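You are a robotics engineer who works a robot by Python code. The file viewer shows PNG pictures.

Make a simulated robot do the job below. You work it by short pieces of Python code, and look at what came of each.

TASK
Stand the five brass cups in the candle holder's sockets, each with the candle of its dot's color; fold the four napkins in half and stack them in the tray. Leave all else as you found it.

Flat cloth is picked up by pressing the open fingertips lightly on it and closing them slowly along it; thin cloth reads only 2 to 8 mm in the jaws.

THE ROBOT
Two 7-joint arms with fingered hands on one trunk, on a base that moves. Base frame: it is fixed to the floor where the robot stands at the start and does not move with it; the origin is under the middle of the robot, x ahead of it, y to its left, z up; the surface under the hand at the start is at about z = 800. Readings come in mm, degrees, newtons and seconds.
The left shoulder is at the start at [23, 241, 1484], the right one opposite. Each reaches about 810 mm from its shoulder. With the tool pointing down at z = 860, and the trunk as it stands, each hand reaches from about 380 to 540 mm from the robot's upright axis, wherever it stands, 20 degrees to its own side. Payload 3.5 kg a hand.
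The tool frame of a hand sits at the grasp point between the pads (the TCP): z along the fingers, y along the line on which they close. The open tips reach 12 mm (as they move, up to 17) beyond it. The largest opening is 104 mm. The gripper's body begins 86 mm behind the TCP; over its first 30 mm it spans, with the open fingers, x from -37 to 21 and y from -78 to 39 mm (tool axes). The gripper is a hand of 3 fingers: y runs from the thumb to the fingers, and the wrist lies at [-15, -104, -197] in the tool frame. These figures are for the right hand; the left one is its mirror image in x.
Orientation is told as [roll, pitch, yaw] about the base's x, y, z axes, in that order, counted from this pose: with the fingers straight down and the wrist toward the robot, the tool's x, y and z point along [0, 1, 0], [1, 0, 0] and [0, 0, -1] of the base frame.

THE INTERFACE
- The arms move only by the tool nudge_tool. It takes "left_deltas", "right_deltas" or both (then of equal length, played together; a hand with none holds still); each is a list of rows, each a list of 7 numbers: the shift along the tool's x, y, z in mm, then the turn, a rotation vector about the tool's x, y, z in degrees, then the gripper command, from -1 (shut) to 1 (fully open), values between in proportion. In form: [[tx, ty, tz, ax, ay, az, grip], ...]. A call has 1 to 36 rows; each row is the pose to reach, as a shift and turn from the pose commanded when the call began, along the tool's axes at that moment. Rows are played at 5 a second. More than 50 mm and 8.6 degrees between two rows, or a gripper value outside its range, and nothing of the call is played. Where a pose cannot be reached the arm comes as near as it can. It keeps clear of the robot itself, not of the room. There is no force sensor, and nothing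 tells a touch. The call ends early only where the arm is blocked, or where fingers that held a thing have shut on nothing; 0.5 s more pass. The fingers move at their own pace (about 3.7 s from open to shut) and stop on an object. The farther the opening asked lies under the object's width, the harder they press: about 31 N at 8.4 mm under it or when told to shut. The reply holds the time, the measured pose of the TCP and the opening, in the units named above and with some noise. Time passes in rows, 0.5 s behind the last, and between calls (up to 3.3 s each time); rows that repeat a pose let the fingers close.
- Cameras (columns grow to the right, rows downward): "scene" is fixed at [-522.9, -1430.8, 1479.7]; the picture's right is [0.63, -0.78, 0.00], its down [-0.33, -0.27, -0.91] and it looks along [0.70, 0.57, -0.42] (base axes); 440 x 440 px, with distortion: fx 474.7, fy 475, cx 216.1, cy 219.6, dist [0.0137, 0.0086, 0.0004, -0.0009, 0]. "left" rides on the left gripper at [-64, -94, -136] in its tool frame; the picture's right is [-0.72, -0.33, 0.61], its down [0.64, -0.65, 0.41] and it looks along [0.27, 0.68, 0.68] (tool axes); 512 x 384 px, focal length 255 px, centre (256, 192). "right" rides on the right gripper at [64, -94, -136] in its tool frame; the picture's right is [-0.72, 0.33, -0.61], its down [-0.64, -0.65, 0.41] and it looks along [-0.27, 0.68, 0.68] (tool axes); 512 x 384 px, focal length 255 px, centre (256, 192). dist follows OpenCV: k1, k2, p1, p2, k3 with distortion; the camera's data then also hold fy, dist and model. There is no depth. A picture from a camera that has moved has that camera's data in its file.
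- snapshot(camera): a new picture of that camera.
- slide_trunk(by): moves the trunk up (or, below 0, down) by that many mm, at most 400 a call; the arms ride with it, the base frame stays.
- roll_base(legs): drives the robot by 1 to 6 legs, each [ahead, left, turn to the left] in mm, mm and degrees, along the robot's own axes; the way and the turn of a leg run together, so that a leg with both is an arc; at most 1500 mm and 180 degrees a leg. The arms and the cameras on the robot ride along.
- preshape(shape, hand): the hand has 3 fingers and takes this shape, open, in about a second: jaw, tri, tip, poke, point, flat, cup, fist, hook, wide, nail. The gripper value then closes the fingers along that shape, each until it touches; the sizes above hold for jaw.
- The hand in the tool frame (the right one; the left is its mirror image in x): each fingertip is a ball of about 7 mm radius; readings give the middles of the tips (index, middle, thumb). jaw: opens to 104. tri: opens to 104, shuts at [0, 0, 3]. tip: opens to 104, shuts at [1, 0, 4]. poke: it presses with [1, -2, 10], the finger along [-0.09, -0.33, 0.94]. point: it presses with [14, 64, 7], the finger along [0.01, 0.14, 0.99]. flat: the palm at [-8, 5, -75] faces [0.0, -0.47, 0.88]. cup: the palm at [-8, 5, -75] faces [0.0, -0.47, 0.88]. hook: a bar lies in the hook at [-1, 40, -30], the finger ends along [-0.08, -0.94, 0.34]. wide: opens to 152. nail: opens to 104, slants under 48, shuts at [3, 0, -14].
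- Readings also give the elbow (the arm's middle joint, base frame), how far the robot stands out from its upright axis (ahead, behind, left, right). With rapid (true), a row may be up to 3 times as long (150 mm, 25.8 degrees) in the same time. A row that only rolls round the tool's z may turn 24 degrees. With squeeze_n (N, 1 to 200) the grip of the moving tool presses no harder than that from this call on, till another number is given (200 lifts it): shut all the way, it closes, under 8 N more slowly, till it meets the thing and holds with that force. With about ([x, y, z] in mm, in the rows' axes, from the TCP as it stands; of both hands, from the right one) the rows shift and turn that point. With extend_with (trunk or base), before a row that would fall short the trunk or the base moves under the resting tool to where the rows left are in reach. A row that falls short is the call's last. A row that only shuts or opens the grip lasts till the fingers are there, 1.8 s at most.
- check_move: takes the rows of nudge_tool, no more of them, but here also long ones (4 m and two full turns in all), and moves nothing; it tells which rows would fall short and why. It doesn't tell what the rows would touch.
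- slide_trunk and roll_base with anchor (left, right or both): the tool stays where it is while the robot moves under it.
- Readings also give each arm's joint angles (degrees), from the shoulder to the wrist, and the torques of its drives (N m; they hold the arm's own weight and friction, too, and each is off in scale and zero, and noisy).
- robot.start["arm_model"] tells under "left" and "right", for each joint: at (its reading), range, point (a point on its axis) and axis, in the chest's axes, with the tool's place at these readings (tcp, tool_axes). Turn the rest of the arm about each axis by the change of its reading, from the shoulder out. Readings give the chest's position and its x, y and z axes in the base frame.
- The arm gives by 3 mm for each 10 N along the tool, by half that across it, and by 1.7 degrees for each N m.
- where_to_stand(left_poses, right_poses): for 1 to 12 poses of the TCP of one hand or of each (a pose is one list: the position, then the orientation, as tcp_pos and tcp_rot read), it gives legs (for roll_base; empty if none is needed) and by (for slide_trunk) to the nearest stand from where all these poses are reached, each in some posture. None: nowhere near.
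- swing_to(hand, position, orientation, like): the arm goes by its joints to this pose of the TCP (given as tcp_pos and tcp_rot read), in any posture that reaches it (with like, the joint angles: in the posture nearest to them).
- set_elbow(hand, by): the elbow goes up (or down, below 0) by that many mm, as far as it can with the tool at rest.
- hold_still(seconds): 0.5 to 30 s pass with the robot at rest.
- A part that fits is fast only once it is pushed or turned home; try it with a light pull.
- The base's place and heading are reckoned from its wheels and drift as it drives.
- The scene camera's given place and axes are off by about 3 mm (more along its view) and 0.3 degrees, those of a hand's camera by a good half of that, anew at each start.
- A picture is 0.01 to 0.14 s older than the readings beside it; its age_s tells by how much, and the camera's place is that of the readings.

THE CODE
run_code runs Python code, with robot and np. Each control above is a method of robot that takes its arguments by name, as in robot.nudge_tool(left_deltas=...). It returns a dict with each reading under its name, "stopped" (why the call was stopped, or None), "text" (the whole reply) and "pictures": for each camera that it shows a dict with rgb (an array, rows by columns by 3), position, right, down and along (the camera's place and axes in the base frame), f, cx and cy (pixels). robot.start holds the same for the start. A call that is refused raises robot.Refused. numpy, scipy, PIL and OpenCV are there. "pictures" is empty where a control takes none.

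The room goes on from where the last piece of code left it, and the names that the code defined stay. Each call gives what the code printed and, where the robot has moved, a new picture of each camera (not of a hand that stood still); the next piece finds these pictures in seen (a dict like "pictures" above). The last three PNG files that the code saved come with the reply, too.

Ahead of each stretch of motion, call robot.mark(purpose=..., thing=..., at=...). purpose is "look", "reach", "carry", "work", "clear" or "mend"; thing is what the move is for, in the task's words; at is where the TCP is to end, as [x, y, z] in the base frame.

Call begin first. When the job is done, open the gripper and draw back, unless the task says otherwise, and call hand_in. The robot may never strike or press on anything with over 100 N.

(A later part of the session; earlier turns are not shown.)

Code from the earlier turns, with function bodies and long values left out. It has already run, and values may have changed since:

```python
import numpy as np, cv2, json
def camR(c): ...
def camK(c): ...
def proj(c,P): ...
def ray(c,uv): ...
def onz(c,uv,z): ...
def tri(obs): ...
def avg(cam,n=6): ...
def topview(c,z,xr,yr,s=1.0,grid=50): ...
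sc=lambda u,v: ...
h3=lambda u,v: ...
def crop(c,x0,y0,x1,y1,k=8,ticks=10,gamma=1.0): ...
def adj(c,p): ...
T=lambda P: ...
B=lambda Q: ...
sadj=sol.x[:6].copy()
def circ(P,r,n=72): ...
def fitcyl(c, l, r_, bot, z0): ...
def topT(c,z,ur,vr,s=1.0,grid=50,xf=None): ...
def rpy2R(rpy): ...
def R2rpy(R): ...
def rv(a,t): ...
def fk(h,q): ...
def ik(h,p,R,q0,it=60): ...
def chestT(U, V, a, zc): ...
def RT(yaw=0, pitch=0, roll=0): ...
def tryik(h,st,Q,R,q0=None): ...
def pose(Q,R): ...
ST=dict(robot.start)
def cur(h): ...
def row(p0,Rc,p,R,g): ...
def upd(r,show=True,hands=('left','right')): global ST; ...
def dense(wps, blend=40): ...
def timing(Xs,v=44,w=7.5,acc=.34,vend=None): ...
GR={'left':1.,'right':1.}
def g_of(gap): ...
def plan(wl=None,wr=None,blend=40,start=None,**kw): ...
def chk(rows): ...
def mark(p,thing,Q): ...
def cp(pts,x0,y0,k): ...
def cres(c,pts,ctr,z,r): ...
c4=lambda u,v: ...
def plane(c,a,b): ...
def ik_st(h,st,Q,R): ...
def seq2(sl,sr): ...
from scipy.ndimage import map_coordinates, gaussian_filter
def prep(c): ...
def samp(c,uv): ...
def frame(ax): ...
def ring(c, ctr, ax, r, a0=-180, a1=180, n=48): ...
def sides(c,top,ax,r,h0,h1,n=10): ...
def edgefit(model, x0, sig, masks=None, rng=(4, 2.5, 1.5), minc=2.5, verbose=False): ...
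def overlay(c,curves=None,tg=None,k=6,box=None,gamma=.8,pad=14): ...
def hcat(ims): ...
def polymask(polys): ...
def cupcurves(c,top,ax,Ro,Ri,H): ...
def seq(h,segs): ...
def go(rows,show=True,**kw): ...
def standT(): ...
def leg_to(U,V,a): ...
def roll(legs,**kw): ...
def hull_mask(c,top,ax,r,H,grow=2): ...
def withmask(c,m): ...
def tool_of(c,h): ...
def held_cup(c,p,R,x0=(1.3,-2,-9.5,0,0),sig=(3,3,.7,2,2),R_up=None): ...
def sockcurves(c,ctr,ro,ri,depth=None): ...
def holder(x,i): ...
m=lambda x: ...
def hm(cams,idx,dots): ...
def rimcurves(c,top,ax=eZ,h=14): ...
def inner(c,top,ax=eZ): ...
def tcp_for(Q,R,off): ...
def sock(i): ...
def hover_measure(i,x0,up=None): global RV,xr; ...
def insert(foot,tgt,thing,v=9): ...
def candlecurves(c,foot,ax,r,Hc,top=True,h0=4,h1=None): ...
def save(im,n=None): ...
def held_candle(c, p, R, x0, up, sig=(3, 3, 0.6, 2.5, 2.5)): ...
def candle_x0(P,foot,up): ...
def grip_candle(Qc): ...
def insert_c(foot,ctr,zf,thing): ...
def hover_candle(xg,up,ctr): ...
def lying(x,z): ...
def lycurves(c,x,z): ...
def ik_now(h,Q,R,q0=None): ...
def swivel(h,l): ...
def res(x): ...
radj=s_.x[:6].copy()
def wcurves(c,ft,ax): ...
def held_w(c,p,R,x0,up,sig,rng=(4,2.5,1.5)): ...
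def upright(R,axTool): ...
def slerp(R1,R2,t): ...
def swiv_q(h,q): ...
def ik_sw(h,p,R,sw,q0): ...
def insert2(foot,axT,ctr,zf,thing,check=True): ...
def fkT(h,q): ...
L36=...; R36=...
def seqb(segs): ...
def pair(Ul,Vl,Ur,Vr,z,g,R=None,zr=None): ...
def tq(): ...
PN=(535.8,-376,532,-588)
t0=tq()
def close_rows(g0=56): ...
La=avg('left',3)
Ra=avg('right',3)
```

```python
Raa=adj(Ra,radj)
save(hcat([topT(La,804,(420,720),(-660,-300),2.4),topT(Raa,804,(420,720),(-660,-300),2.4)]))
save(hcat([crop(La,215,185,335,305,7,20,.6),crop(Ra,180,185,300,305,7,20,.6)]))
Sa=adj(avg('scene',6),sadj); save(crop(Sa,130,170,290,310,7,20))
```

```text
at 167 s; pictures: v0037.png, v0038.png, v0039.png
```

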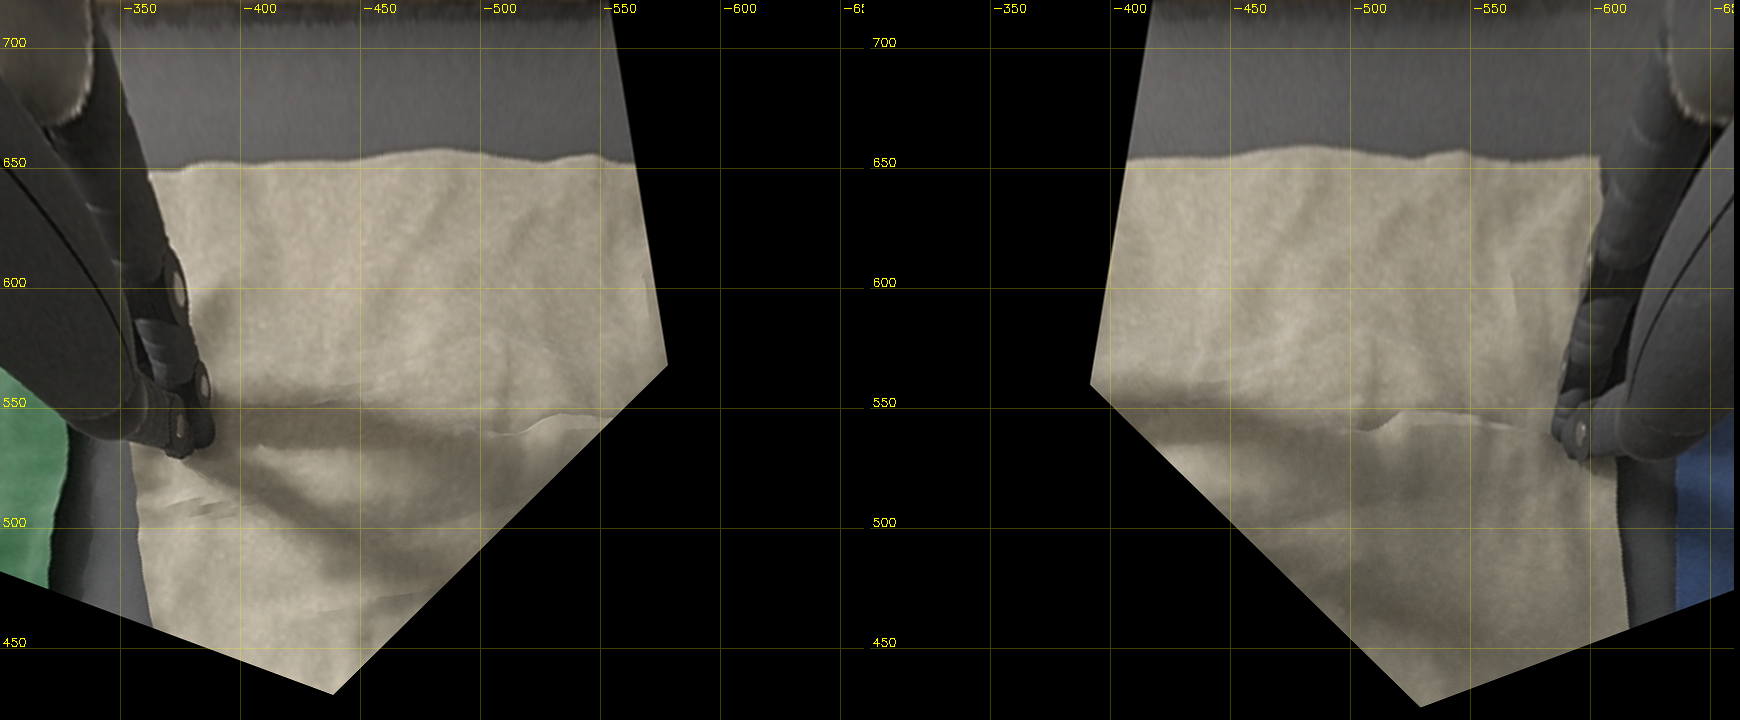

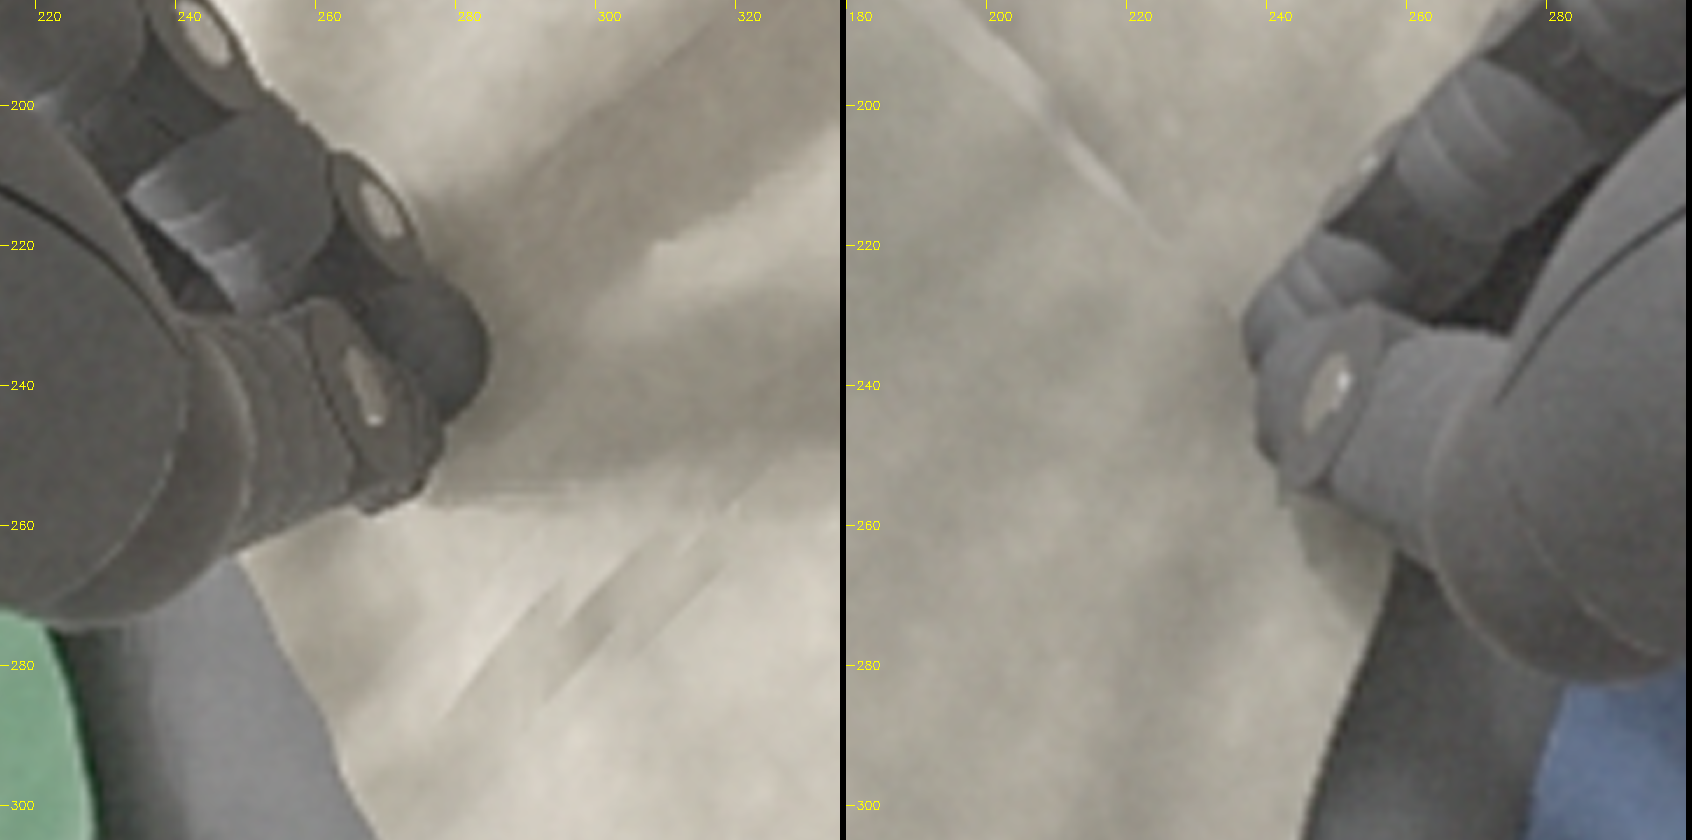

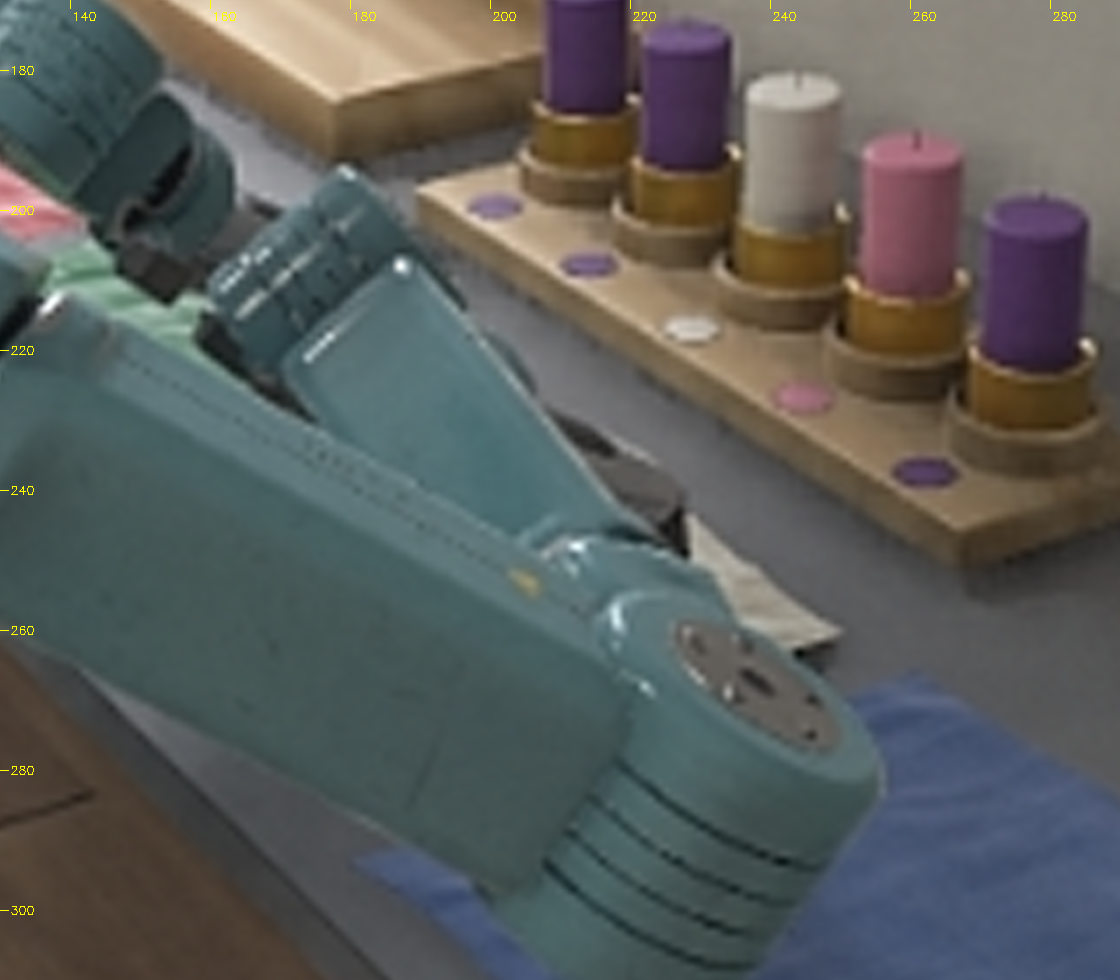

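```python
GR['left']=GR['right']=-1.
mark('carry','napkin',[532,-588,845])
go(seqb([('m',[pair(536.4,-376.9,532.3,-588.2,845,-1)],dict(v=12,acc=.4))]))
print(ST['left_fingertips'],ST['right_fingertips'])
Lb=avg('left',2); Rb=avg('right',2)
save(hcat([crop(Lb,150,60,512,384,2.5,50),crop(Rb,0,60,362,384,2.5,50)]))
```

```text
left T [ 536.7 -377.3  845. ] roll,pitch,yaw(T) [-0.1 -0.   0.2] gap 0.0 q [65.3, 35.1, -72.3, 130.9, 27.1, -100.8, 79.7] elbow [397. -91. 982.]
right T [ 532.  -588.2  844.7] roll,pitch,yaw(T) [ 0.  -0.  -0.1] gap 3.0 q [64.6, 35.0, -72.0, 131.6, 26.7, -101.2, 79.1] elbow [ 392. -873.  980.]
t 169.0 base [-61.2, -487.6, -17.7] chest [4.9, -506.8, 1132.8]
   meas-cmd [ 0.3 -0.4  0. ] [-0.1 -0.   0.2]
   meas-cmd [-0.3  0.  -0.3] [-0.   0.  -0.1]
[[-7.2, 2.2, 3.7], [11.8, 4.1, 5.1], [1.4, -4.1, 2.2]] [[2.2, 8.3, 2.8], [-10.6, 5.8, 1.6], [-1.9, 2.3, -0.7]]
at 169 s; pictures: scene, right, left, v0040.png
```

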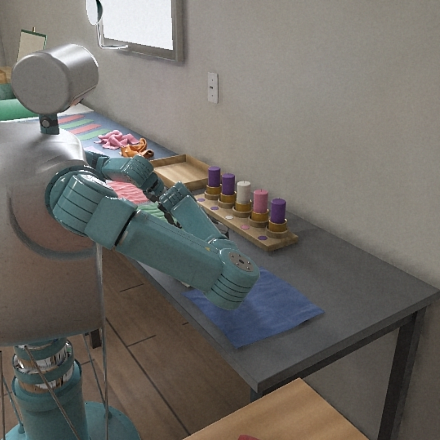

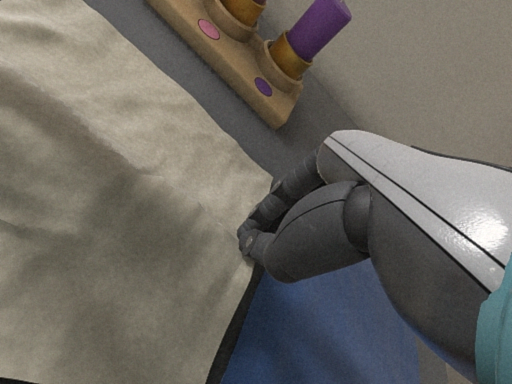

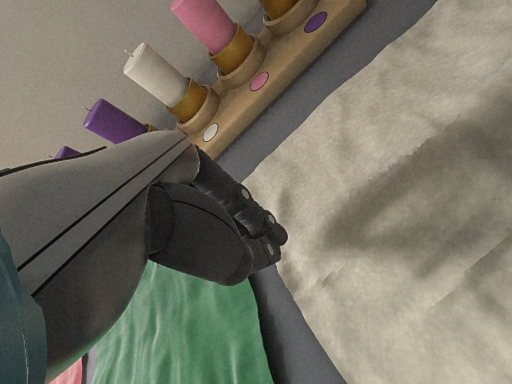

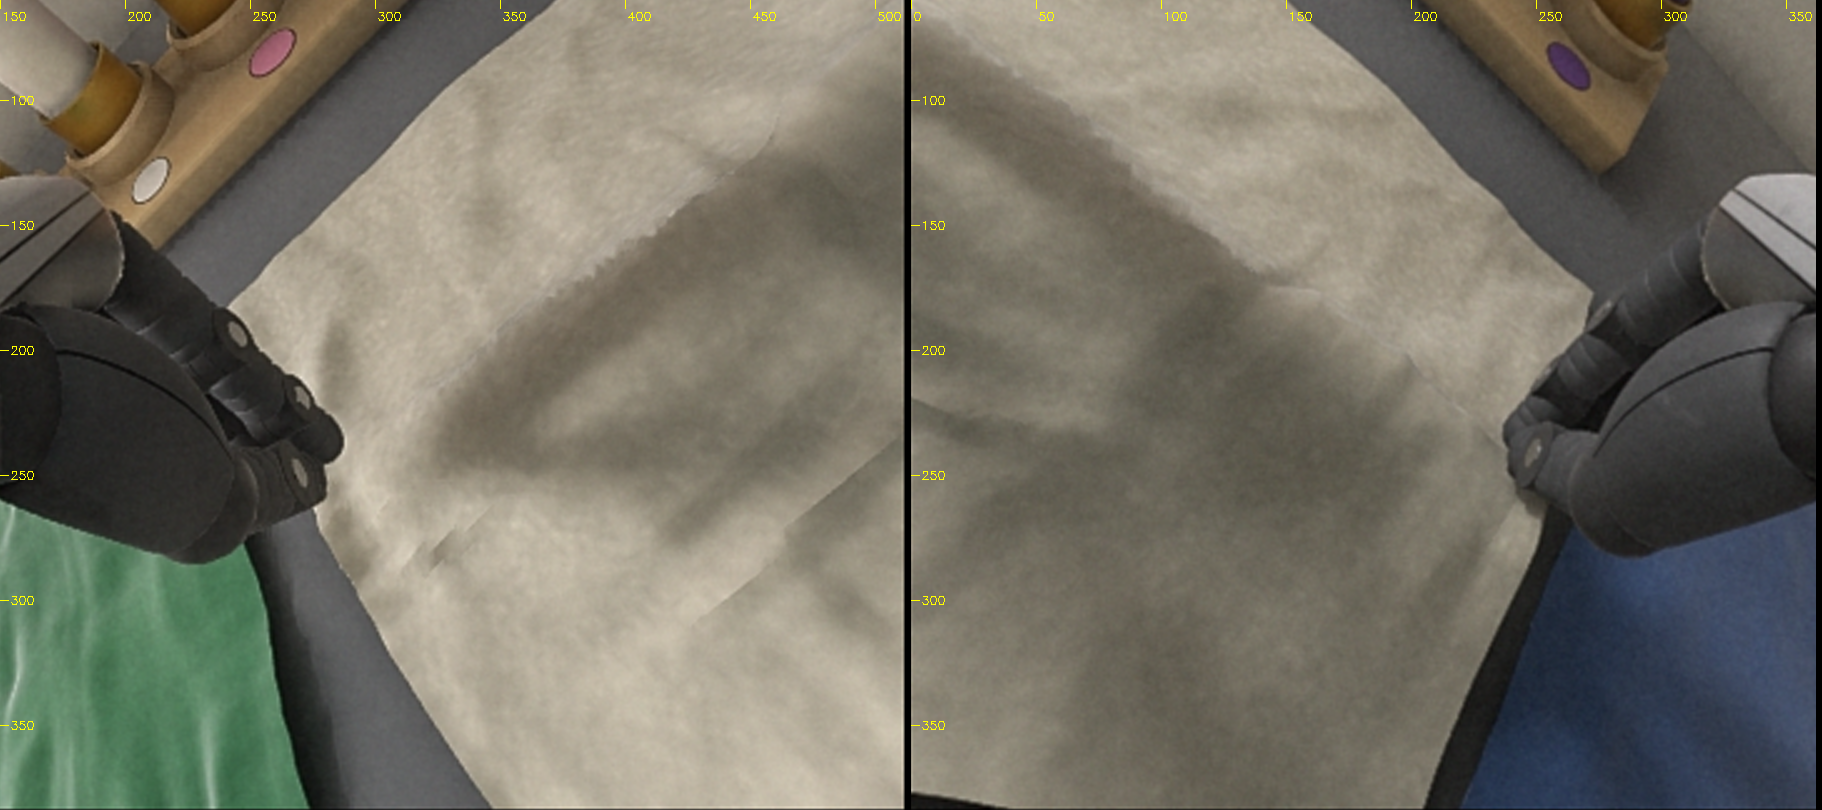

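```python
Lb=avg('left',3); Rb=adj(avg('right',3),radj)
save(hcat([topT(Lb,803,(380,720),(-660,-300),2.4),topT(Rb,803,(380,720),(-660,-300),2.4)]))
save(hcat([crop(Lb,240,180,400,340,5.5,20,1.3),crop(Rb,150,180,310,340,5.5,20,.7)]))
print(ST['t'])
```

```text
169.0
at 169 s; pictures: v0041.png, v0042.png
```

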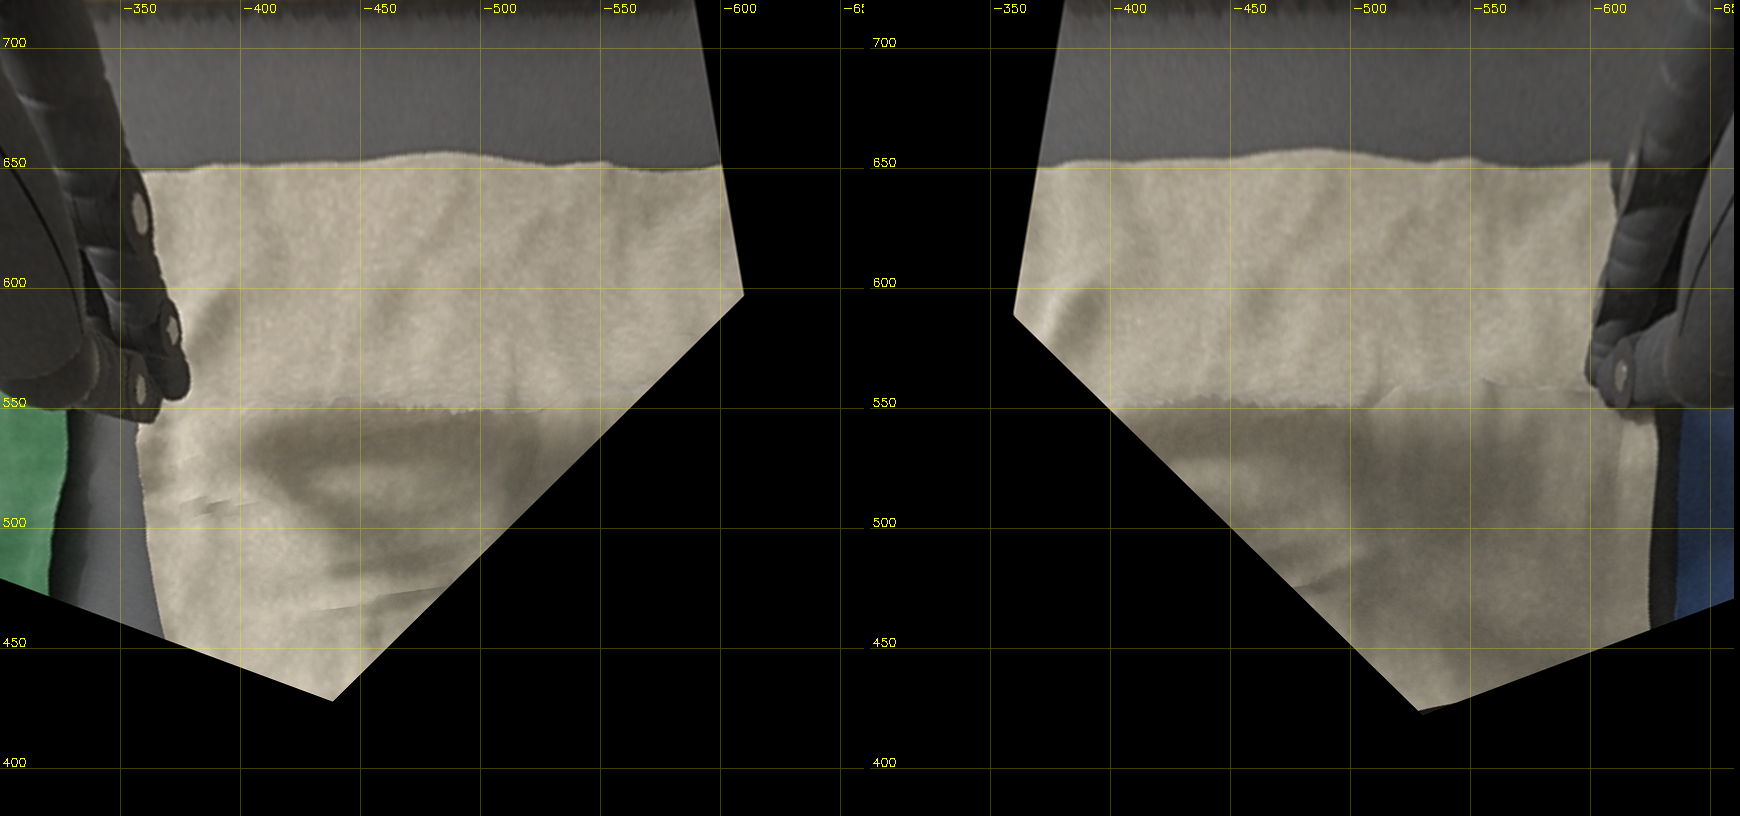

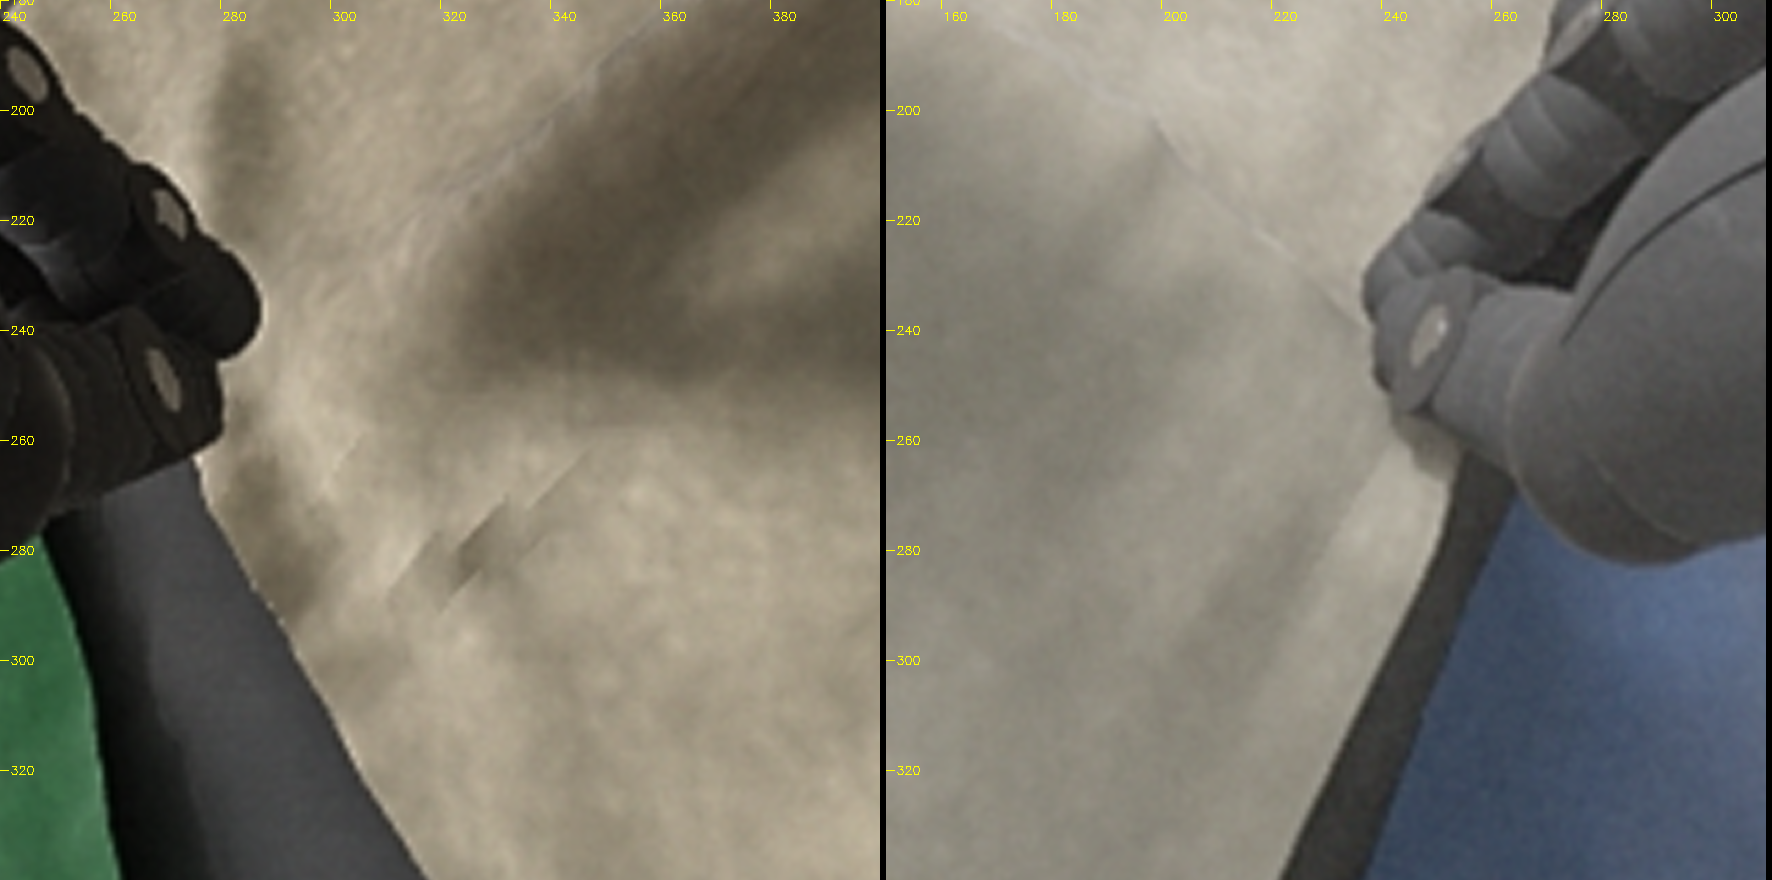

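```python
def hp(im):
    g=im.astype(np.float32).mean(2); return (gaussian_filter(g,1.2)-gaussian_filter(g,7))/(gaussian_filter(g,7)+10)
def track(c0,c1,z0,z1,ur,vr,s=2.,win=16,srch=32,step=22):
    A=topT(c0,z0,ur,vr,s,0); Bm=topT(c1,z1,ur,vr,s,0); a=hp(A); b=hp(Bm); w=int(win*s); q=int(srch*s); out=[]
    okA=cv2.erode((A.astype(int).sum(2)>250).astype(np.uint8),np.ones((9,9)))>0; okB=cv2.erode((Bm.astype(int).sum(2)>200).astype(np.uint8),np.ones((9,9)))>0
    a*=okA; b*=okB; vis=Bm.copy()
    for r in range(w,a.shape[0]-w,int(step*s)):
        for c in range(w,a.shape[1]-w,int(step*s)):
            if okA[r-w:r+w,c-w:c+w].mean()<.85: continue
            r0,c0_=max(r-w-q,0),max(c-w-q//2,0); m=cv2.matchTemplate(b[r0:r+w+q,c0_:c+w+q//2],a[r-w:r+w,c-w:c+w],cv2.TM_CCOEFF_NORMED)
            _,mx,_,l=cv2.minMaxLoc(m)
            if mx>.42:
                r1,c1_=r0+l[1]+w,c0_+l[0]+w; out.append((ur[1]-r/s,vr[1]-c/s,(r-r1)/s,(c-c1_)/s,mx)); cv2.arrowedLine(vis,(c,r),(c1_,r1),(255,0,0),2,tipLength=.25)
    return np.array(out),vis
o1,v1=track(R36,Raa,804,803,(400,700),(-640,-330)); o2,v2=track(L36,La,804,803,(400,700),(-640,-330))
save(hcat([v2,v1]))
for o in (o2,o1):
    print('--')
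    for u in sorted(set(o[:,0]),reverse=True): print(int(u),' '.join('%d:(%+d,%+d)'%(v,du,dv) for _,v,du,dv,m in o[o[:,0]==u]))
```

```text
--
684 -412:(-12,+3) -434:(-13,+5)
640 -390:(-10,+3) -412:(-10,+3) -434:(-10,+3) -456:(-8,+3) -478:(-7,+3) -500:(-6,+3) -522:(-5,+2) -544:(-5,+2)
618 -390:(-10,+2) -412:(-10,+2) -434:(-10,+2) -456:(-8,+2) -478:(-8,+2) -500:(-7,+1) -522:(-6,+1) -544:(-5,+1)
596 -390:(+0,-5) -412:(-11,+2) -434:(-10,+1) -456:(-9,+1) -478:(-7,+1) -500:(-6,+0) -522:(-5,+0) -544:(-5,+0)
574 -368:(-24,-3) -390:(+10,-9) -456:(-7,+0) -478:(-5,+0) -500:(-4,-1) -522:(-4,-1) -544:(-5,+0) -566:(-32,-14)
552 -368:(-1,-4) -500:(-4,-1) -544:(+13,-4)
530 -522:(-30,-15)
508 -368:(-12,-3) -478:(+3,-6) -500:(+20,-11)
486 -368:(-9,-8) -390:(-7,-7) -434:(+0,-7) -456:(+2,-8) -478:(-31,-13)
464 -368:(+9,-6) -434:(+0,-11) -456:(+23,-14)
442 -434:(+10,-1)
--
640 -434:(-9,+4) -456:(-7,+4) -478:(-6,+4) -500:(-6,+4) -522:(-4,+3) -544:(-4,+3) -566:(-2,+2) -588:(-2,+2)
618 -434:(-9,+3) -456:(-8,+3) -478:(-7,+3) -500:(-6,+3) -522:(-5,+2) -544:(-4,+2) -566:(-3,+2) -588:(+0,+1)
596 -434:(-9,+2) -456:(-8,+2) -478:(-7,+2) -500:(-5,+2) -522:(-5,+1) -544:(-4,+1) -566:(-4,+1) -588:(-1,+0)
574 -456:(-6,+2) -478:(-4,+2) -500:(-3,+1) -522:(-3,+1) -544:(-4,+0) -566:(-4,+0)
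552 -500:(-3,+1) -544:(-30,-9) -588:(+20,+4)
530 -544:(-13,-13)
508 -500:(+5,-4) -522:(+8,-4) -544:(+15,-5) -566:(+18,-6) -588:(+20,-5)
486 -500:(+9,-7) -544:(+16,-7) -566:(+19,-7) -588:(+23,-5)
464 -522:(-1,-4) -566:(+20,-9) -588:(+10,-12)
442 -544:(+8,-6)
at 169 s; pictures: v0043.png
```

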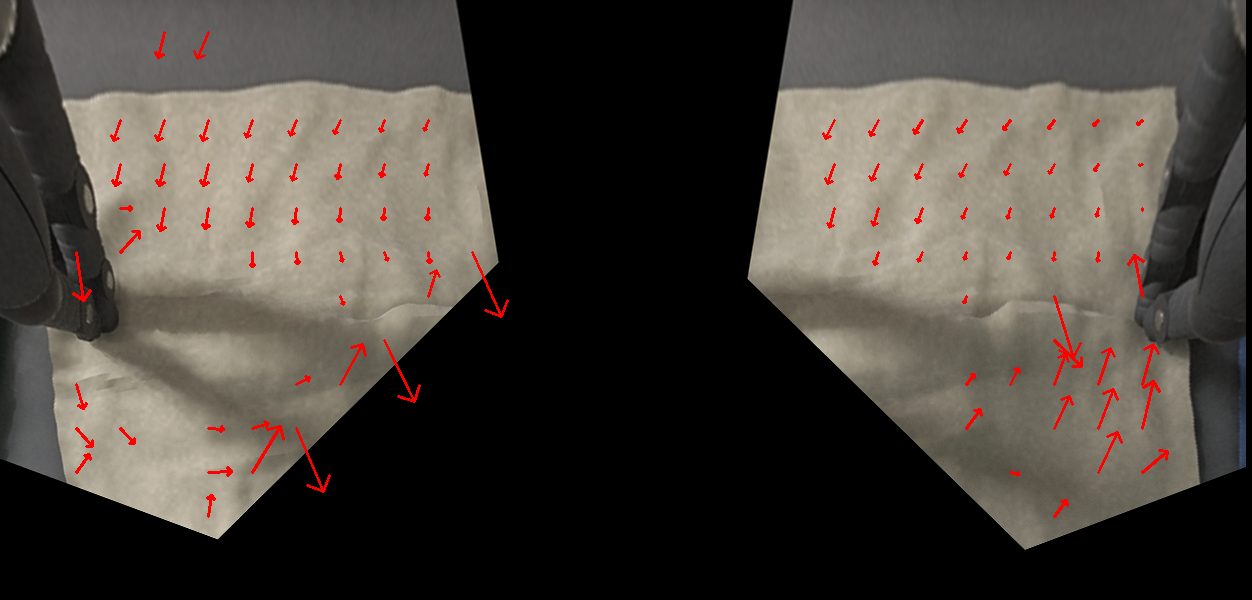

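```python
mark('mend','napkin',[526,-384,809])
go(seq('left',[('m',[([528,-383,832],RT(0),g_of(40))],dict(v=6,acc=.5)),('g',g_of(40)),('m',[([526,-384,816],RT(0),g_of(40))],dict(v=10,acc=.5))]))
print(ST['left_fingertips'])
```

```text
left T [ 526.7 -383.7  815.7] roll,pitch,yaw(T) [-0.1 -0.   0.3] gap 39.3 q [61.8, 34.4, -75.5, 129.9, 21.7, -98.9, 81.1] elbow [389. -95. 967.]
t 171.3 base [-61.2, -487.6, -17.7] chest [4.9, -506.7, 1132.8]
   meas-cmd [ 0.7  0.3 -0.3] [-0.1 -0.   0.3]
[[-5.4, 27.3, 4.5], [10.5, 27.1, 3.0], [0.3, -29.0, 2.4]]
at 171 s; pictures: scene, left
```

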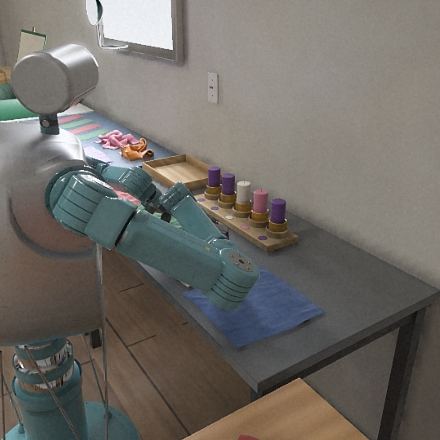

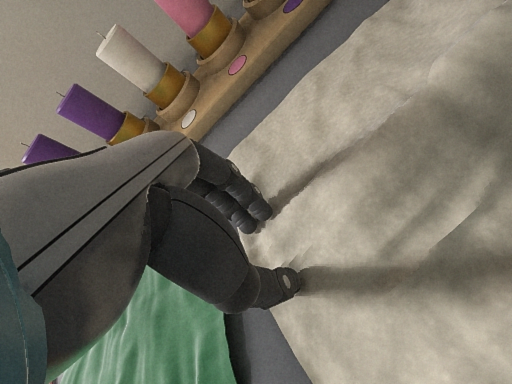

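```python
Lc0=avg('left',2)
mark('work','napkin',[526,-384,809])
go(seq('left',[('m',[([526,-384,809],RT(0,1.3),g_of(40))],dict(v=5,acc=.8))]))
print(ST['left_fingertips'])
go({'left_deltas':[[0,0,0,0,0,0,g_of(g)] for g in (32,24,16)]})
print(ST['left_fingertips'])
Lc=avg('left',2)
o,v=track(Lc0,Lc,803,803,(440,690),(-560,-340),srch=26,step=18); save(hcat([v,crop(Lc,220,170,360,330,4,20)]))
for u in sorted(set(o[:,0]),reverse=True): print(int(u),' '.join('%d:(%+d,%+d)'%(v_,du,dv) for _,v_,du,dv,m in o[o[:,0]==u]))
```

```text
left T [ 526.  -384.5  811.9] roll,pitch,yaw(T) [0.  1.1 0.2] gap 39.6 q [61.2, 34.3, -76.5, 130.0, 19.4, -98.6, 81.5] elbow [386. -95. 964.]
t 172.1 base [-61.2, -487.6, -17.7] chest [4.5, -506.7, 1133.0]
   meas-cmd [-0.  -0.5  2.9] [-0.   0.2  0.2]
[[-5.4, 27.3, 4.5], [10.5, 27.1, 3.0], [0.3, -29.0, 2.4]]
left T [ 526.  -383.6  809.8] roll,pitch,yaw(T) [0.1 1.1 0.2] gap 11.2 q [61.0, 34.4, -76.7, 129.9, 19.1, -98.4, 81.5] elbow [386. -95. 963.]
t 173.5 base [-61.2, -487.6, -17.7] chest [4.8, -506.7, 1132.8]
   meas-cmd [0.  0.4 0.8] [0.1 0.2 0.2]
[[-5.8, 9.2, 1.7], [11.0, 8.8, 1.8], [-0.9, -0.2, -1.9]]
674 -428:(-7,-9) -446:(-5,-10) -464:(-4,-13) -482:(-6,+3) -500:(-8,-13)
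656 -392:(-5,-1) -410:(-5,+2) -428:(-5,+2) -446:(-5,+2) -464:(-4,+2) -482:(-4,+2)
638 -410:(-5,+1) -428:(-5,+1) -446:(-5,+1) -464:(-4,+1) -482:(-4,+1) -500:(-3,+1) -518:(-2,+1) -536:(-2,+1)
620 -410:(-4,+1) -428:(-4,+1) -446:(-4,+1) -464:(-4,+1) -482:(-4,+1) -500:(-4,+1) -518:(-3,+1) -536:(-4,+1)
602 -410:(-4,+0) -428:(-4,+1) -446:(-4,+1) -464:(-4,+1) -482:(-4,+1) -500:(-4,+1) -518:(-4,+1) -536:(-5,+2)
584 -410:(-4,+0) -428:(-4,+1) -446:(-4,+1) -464:(-4,+1) -482:(-4,+1) -500:(-4,+1) -518:(-5,+1)
566 -446:(-6,+13) -464:(-6,+13) -536:(+5,+0)
548 -464:(-6,+13) -500:(+2,+0) -518:(+3,+0) -536:(+5,+0)
530 -464:(-1,+1) -482:(+0,+0) -500:(+1,+0) -518:(+1,+0) -536:(+0,+0)
512 -446:(+2,+0) -464:(+2,+0) -482:(+1,+1) -500:(+2,+1)
494 -428:(+25,+3) -446:(-13,+13) -464:(+5,+0) -482:(+5,+1) -500:(+9,-9)
476 -464:(+6,+0) -482:(+8,-8)
458 -392:(+0,+0) -410:(+8,+2)
at 174 s; pictures: scene, left, v0044.png
```

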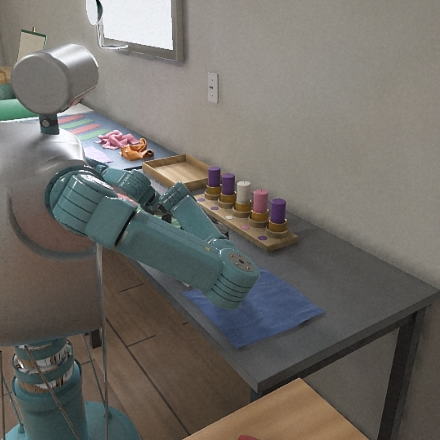

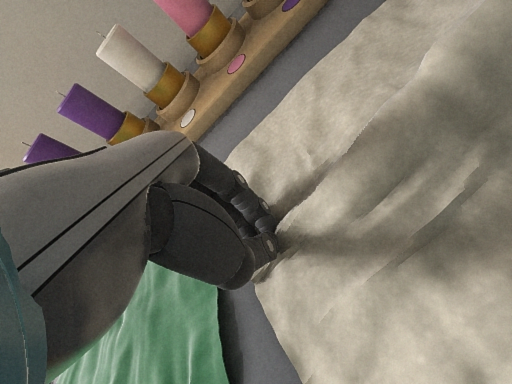

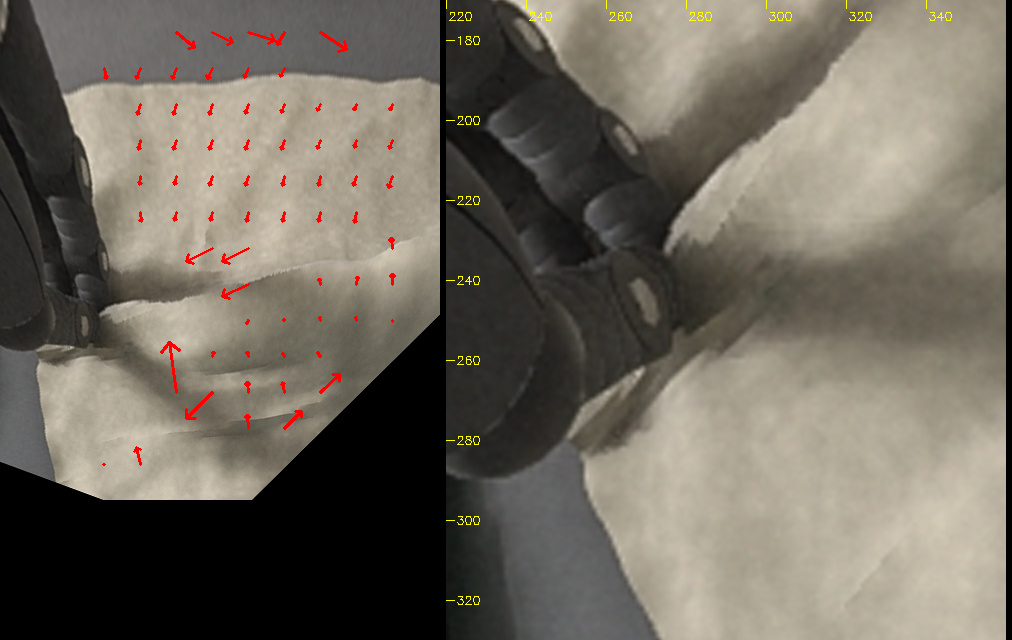

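```python
go({'left_deltas':[[0,0,0,0,0,0,-1.]]}); print(ST['left_fingertips'])
if ST['left_finger_gap']>1:
    mark('carry','napkin',[528,-382,845])
    go(seq('left',[('m',[([528,-382,845],RT(0,1.3),-1)],dict(v=12,acc=.4))])); print(ST['left_fingertips'])
Ld=avg('left',2); Rd=avg('right',2)
save(hcat([crop(Ld,150,60,512,384,2.5,50),crop(Rd,0,60,362,384,2.5,50)]))
```

```text
left T [ 525.  -384.8  811.3] roll,pitch,yaw(T) [0.  1.1 0.2] gap 0.0 q [61.1, 34.3, -76.6, 130.0, 19.3, -98.6, 81.6] elbow [386. -95. 964.]
t 175.2 base [-61.2, -487.6, -17.7] chest [4.3, -506.7, 1132.8]
   meas-cmd [-1.  -0.8  2.3] [-0.   0.2  0.2]
[[-5.3, 1.0, 2.8], [11.5, 2.4, 3.6], [3.1, -1.0, 3.1]]
at 175 s; pictures: scene, left, v0045.png
```

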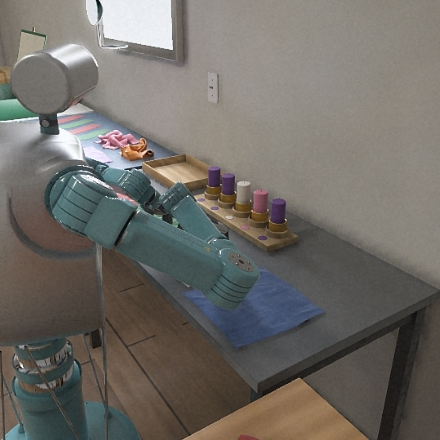

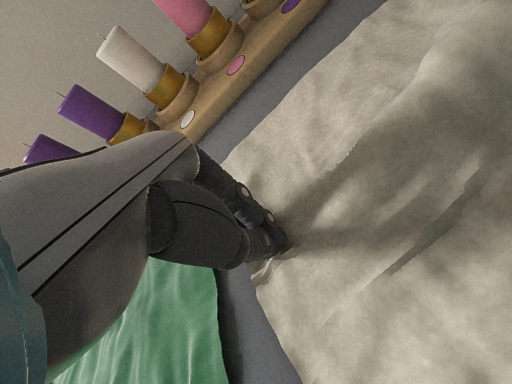

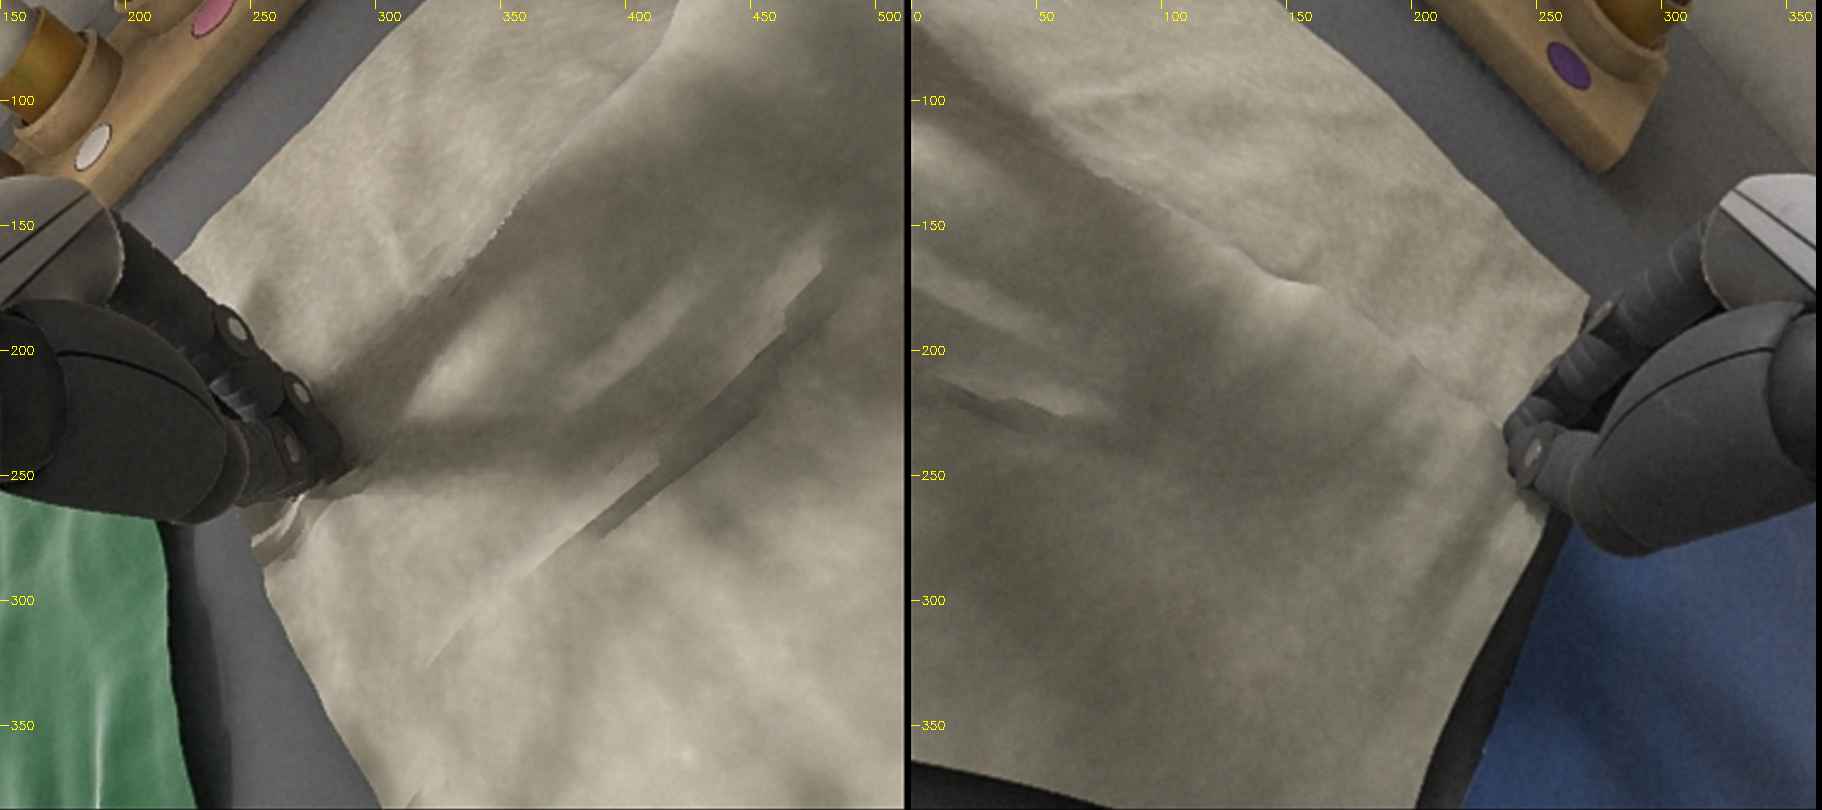

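```python
mark('carry','napkin',[527,-383,835])
go(seq('left',[('m',[([527,-383,835],RT(0,1.3),-1)],dict(v=12,acc=.4))])); print(ST['left_fingertips'])
Ld=avg('left',2); Rd=adj(avg('right',2),radj)
save(hcat([crop(Ld,150,60,512,384,2.5,50),topT(Ld,803,(400,700),(-620,-320),2.7)]))
```

```text
left T [ 527.3 -382.9  835.3] roll,pitch,yaw(T) [0.1 1.1 0.2] gap 0.0 q [64.0, 34.2, -74.7, 132.0, 23.3, -101.6, 81.4] elbow [395. -95. 975.]
t 176.6 base [-61.2, -487.6, -17.7] chest [5.0, -506.8, 1132.6]
   meas-cmd [0.3 0.1 0.3] [0.1 0.2 0.2]
[[-6.6, 3.4, 4.0], [10.6, 2.4, 4.2], [0.9, -4.0, 2.9]]
at 177 s; pictures: scene, left, v0046.png
```

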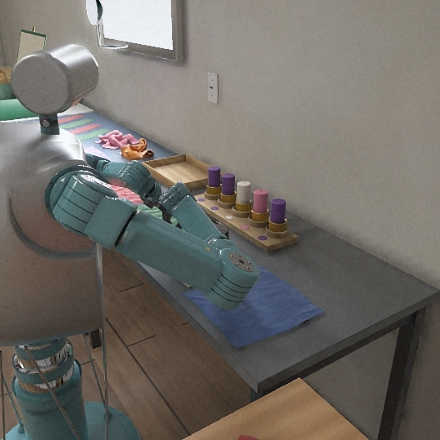

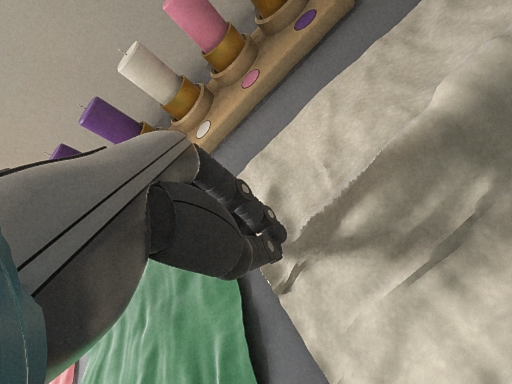

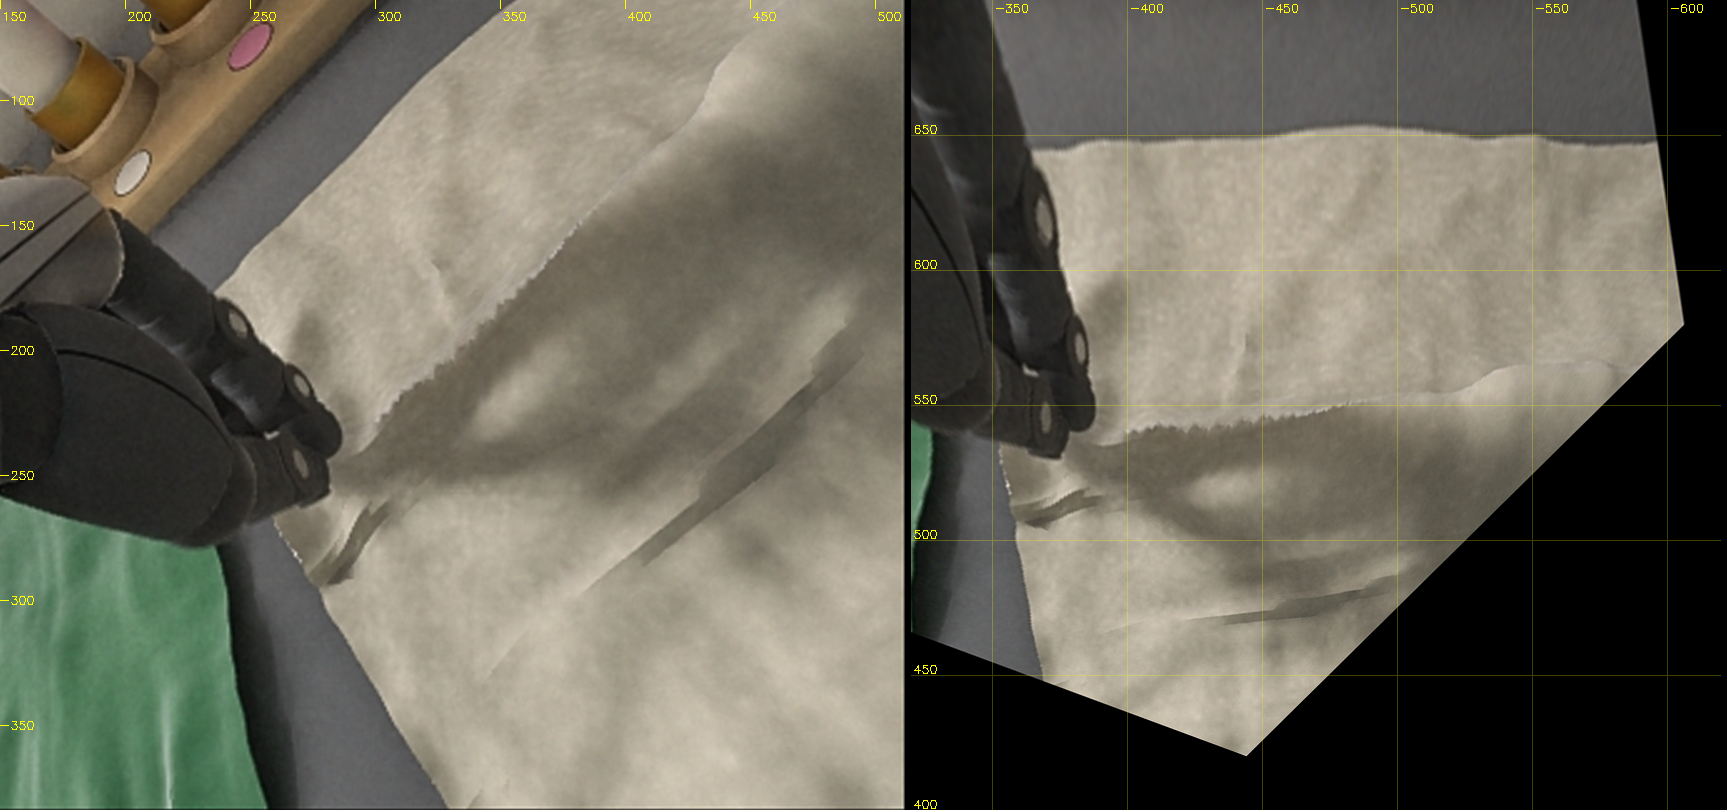

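```python
mark('mend','napkin',[525,-382,810])
go(seq('left',[('g',g_of(32)),('m',[([525,-382,809.8],RT(0,1.0),g_of(32))],dict(v=9,acc=.5,vend=.15))]))
print(ST['left_fingertips'])
go({'left_deltas':[[0,0,0,0,0,0,-1.]]},squeeze_n=14); print(ST['left_fingertips'])
Le=avg('left',2); save(crop(Le,200,130,420,330,4,20))
```

```text
left T [ 525.5 -382.2  812.2] roll,pitch,yaw(T) [0.  1.1 0.2] gap 32.2 q [61.4, 34.8, -76.6, 130.4, 19.7, -98.5, 81.6] elbow [386. -93. 965.]
t 179.2 base [-61.2, -487.6, -17.7] chest [4.7, -506.8, 1132.7]
   meas-cmd [ 0.5 -0.2  2.4] [ 0.  -0.1  0.2]
[[-5.7, 22.8, 4.2], [10.3, 24.2, 4.6], [0.0, -24.0, 3.0]]
left T [ 525.6 -382.5  810.7] roll,pitch,yaw(T) [0.1 1.1 0.2] gap 0.0 q [61.2, 34.8, -76.8, 130.2, 19.4, -98.4, 81.7] elbow [385. -93. 964.]
t 181.5 base [-61.2, -487.7, -17.7] chest [4.9, -506.9, 1132.6]
   meas-cmd [ 0.6 -0.5  0.9] [ 0.1 -0.1  0.2]
[[-7.8, -5.2, 1.6], [11.1, -0.3, 2.0], [1.0, -9.7, 0.8]]
at 181 s; pictures: scene, left, v0047.png
```

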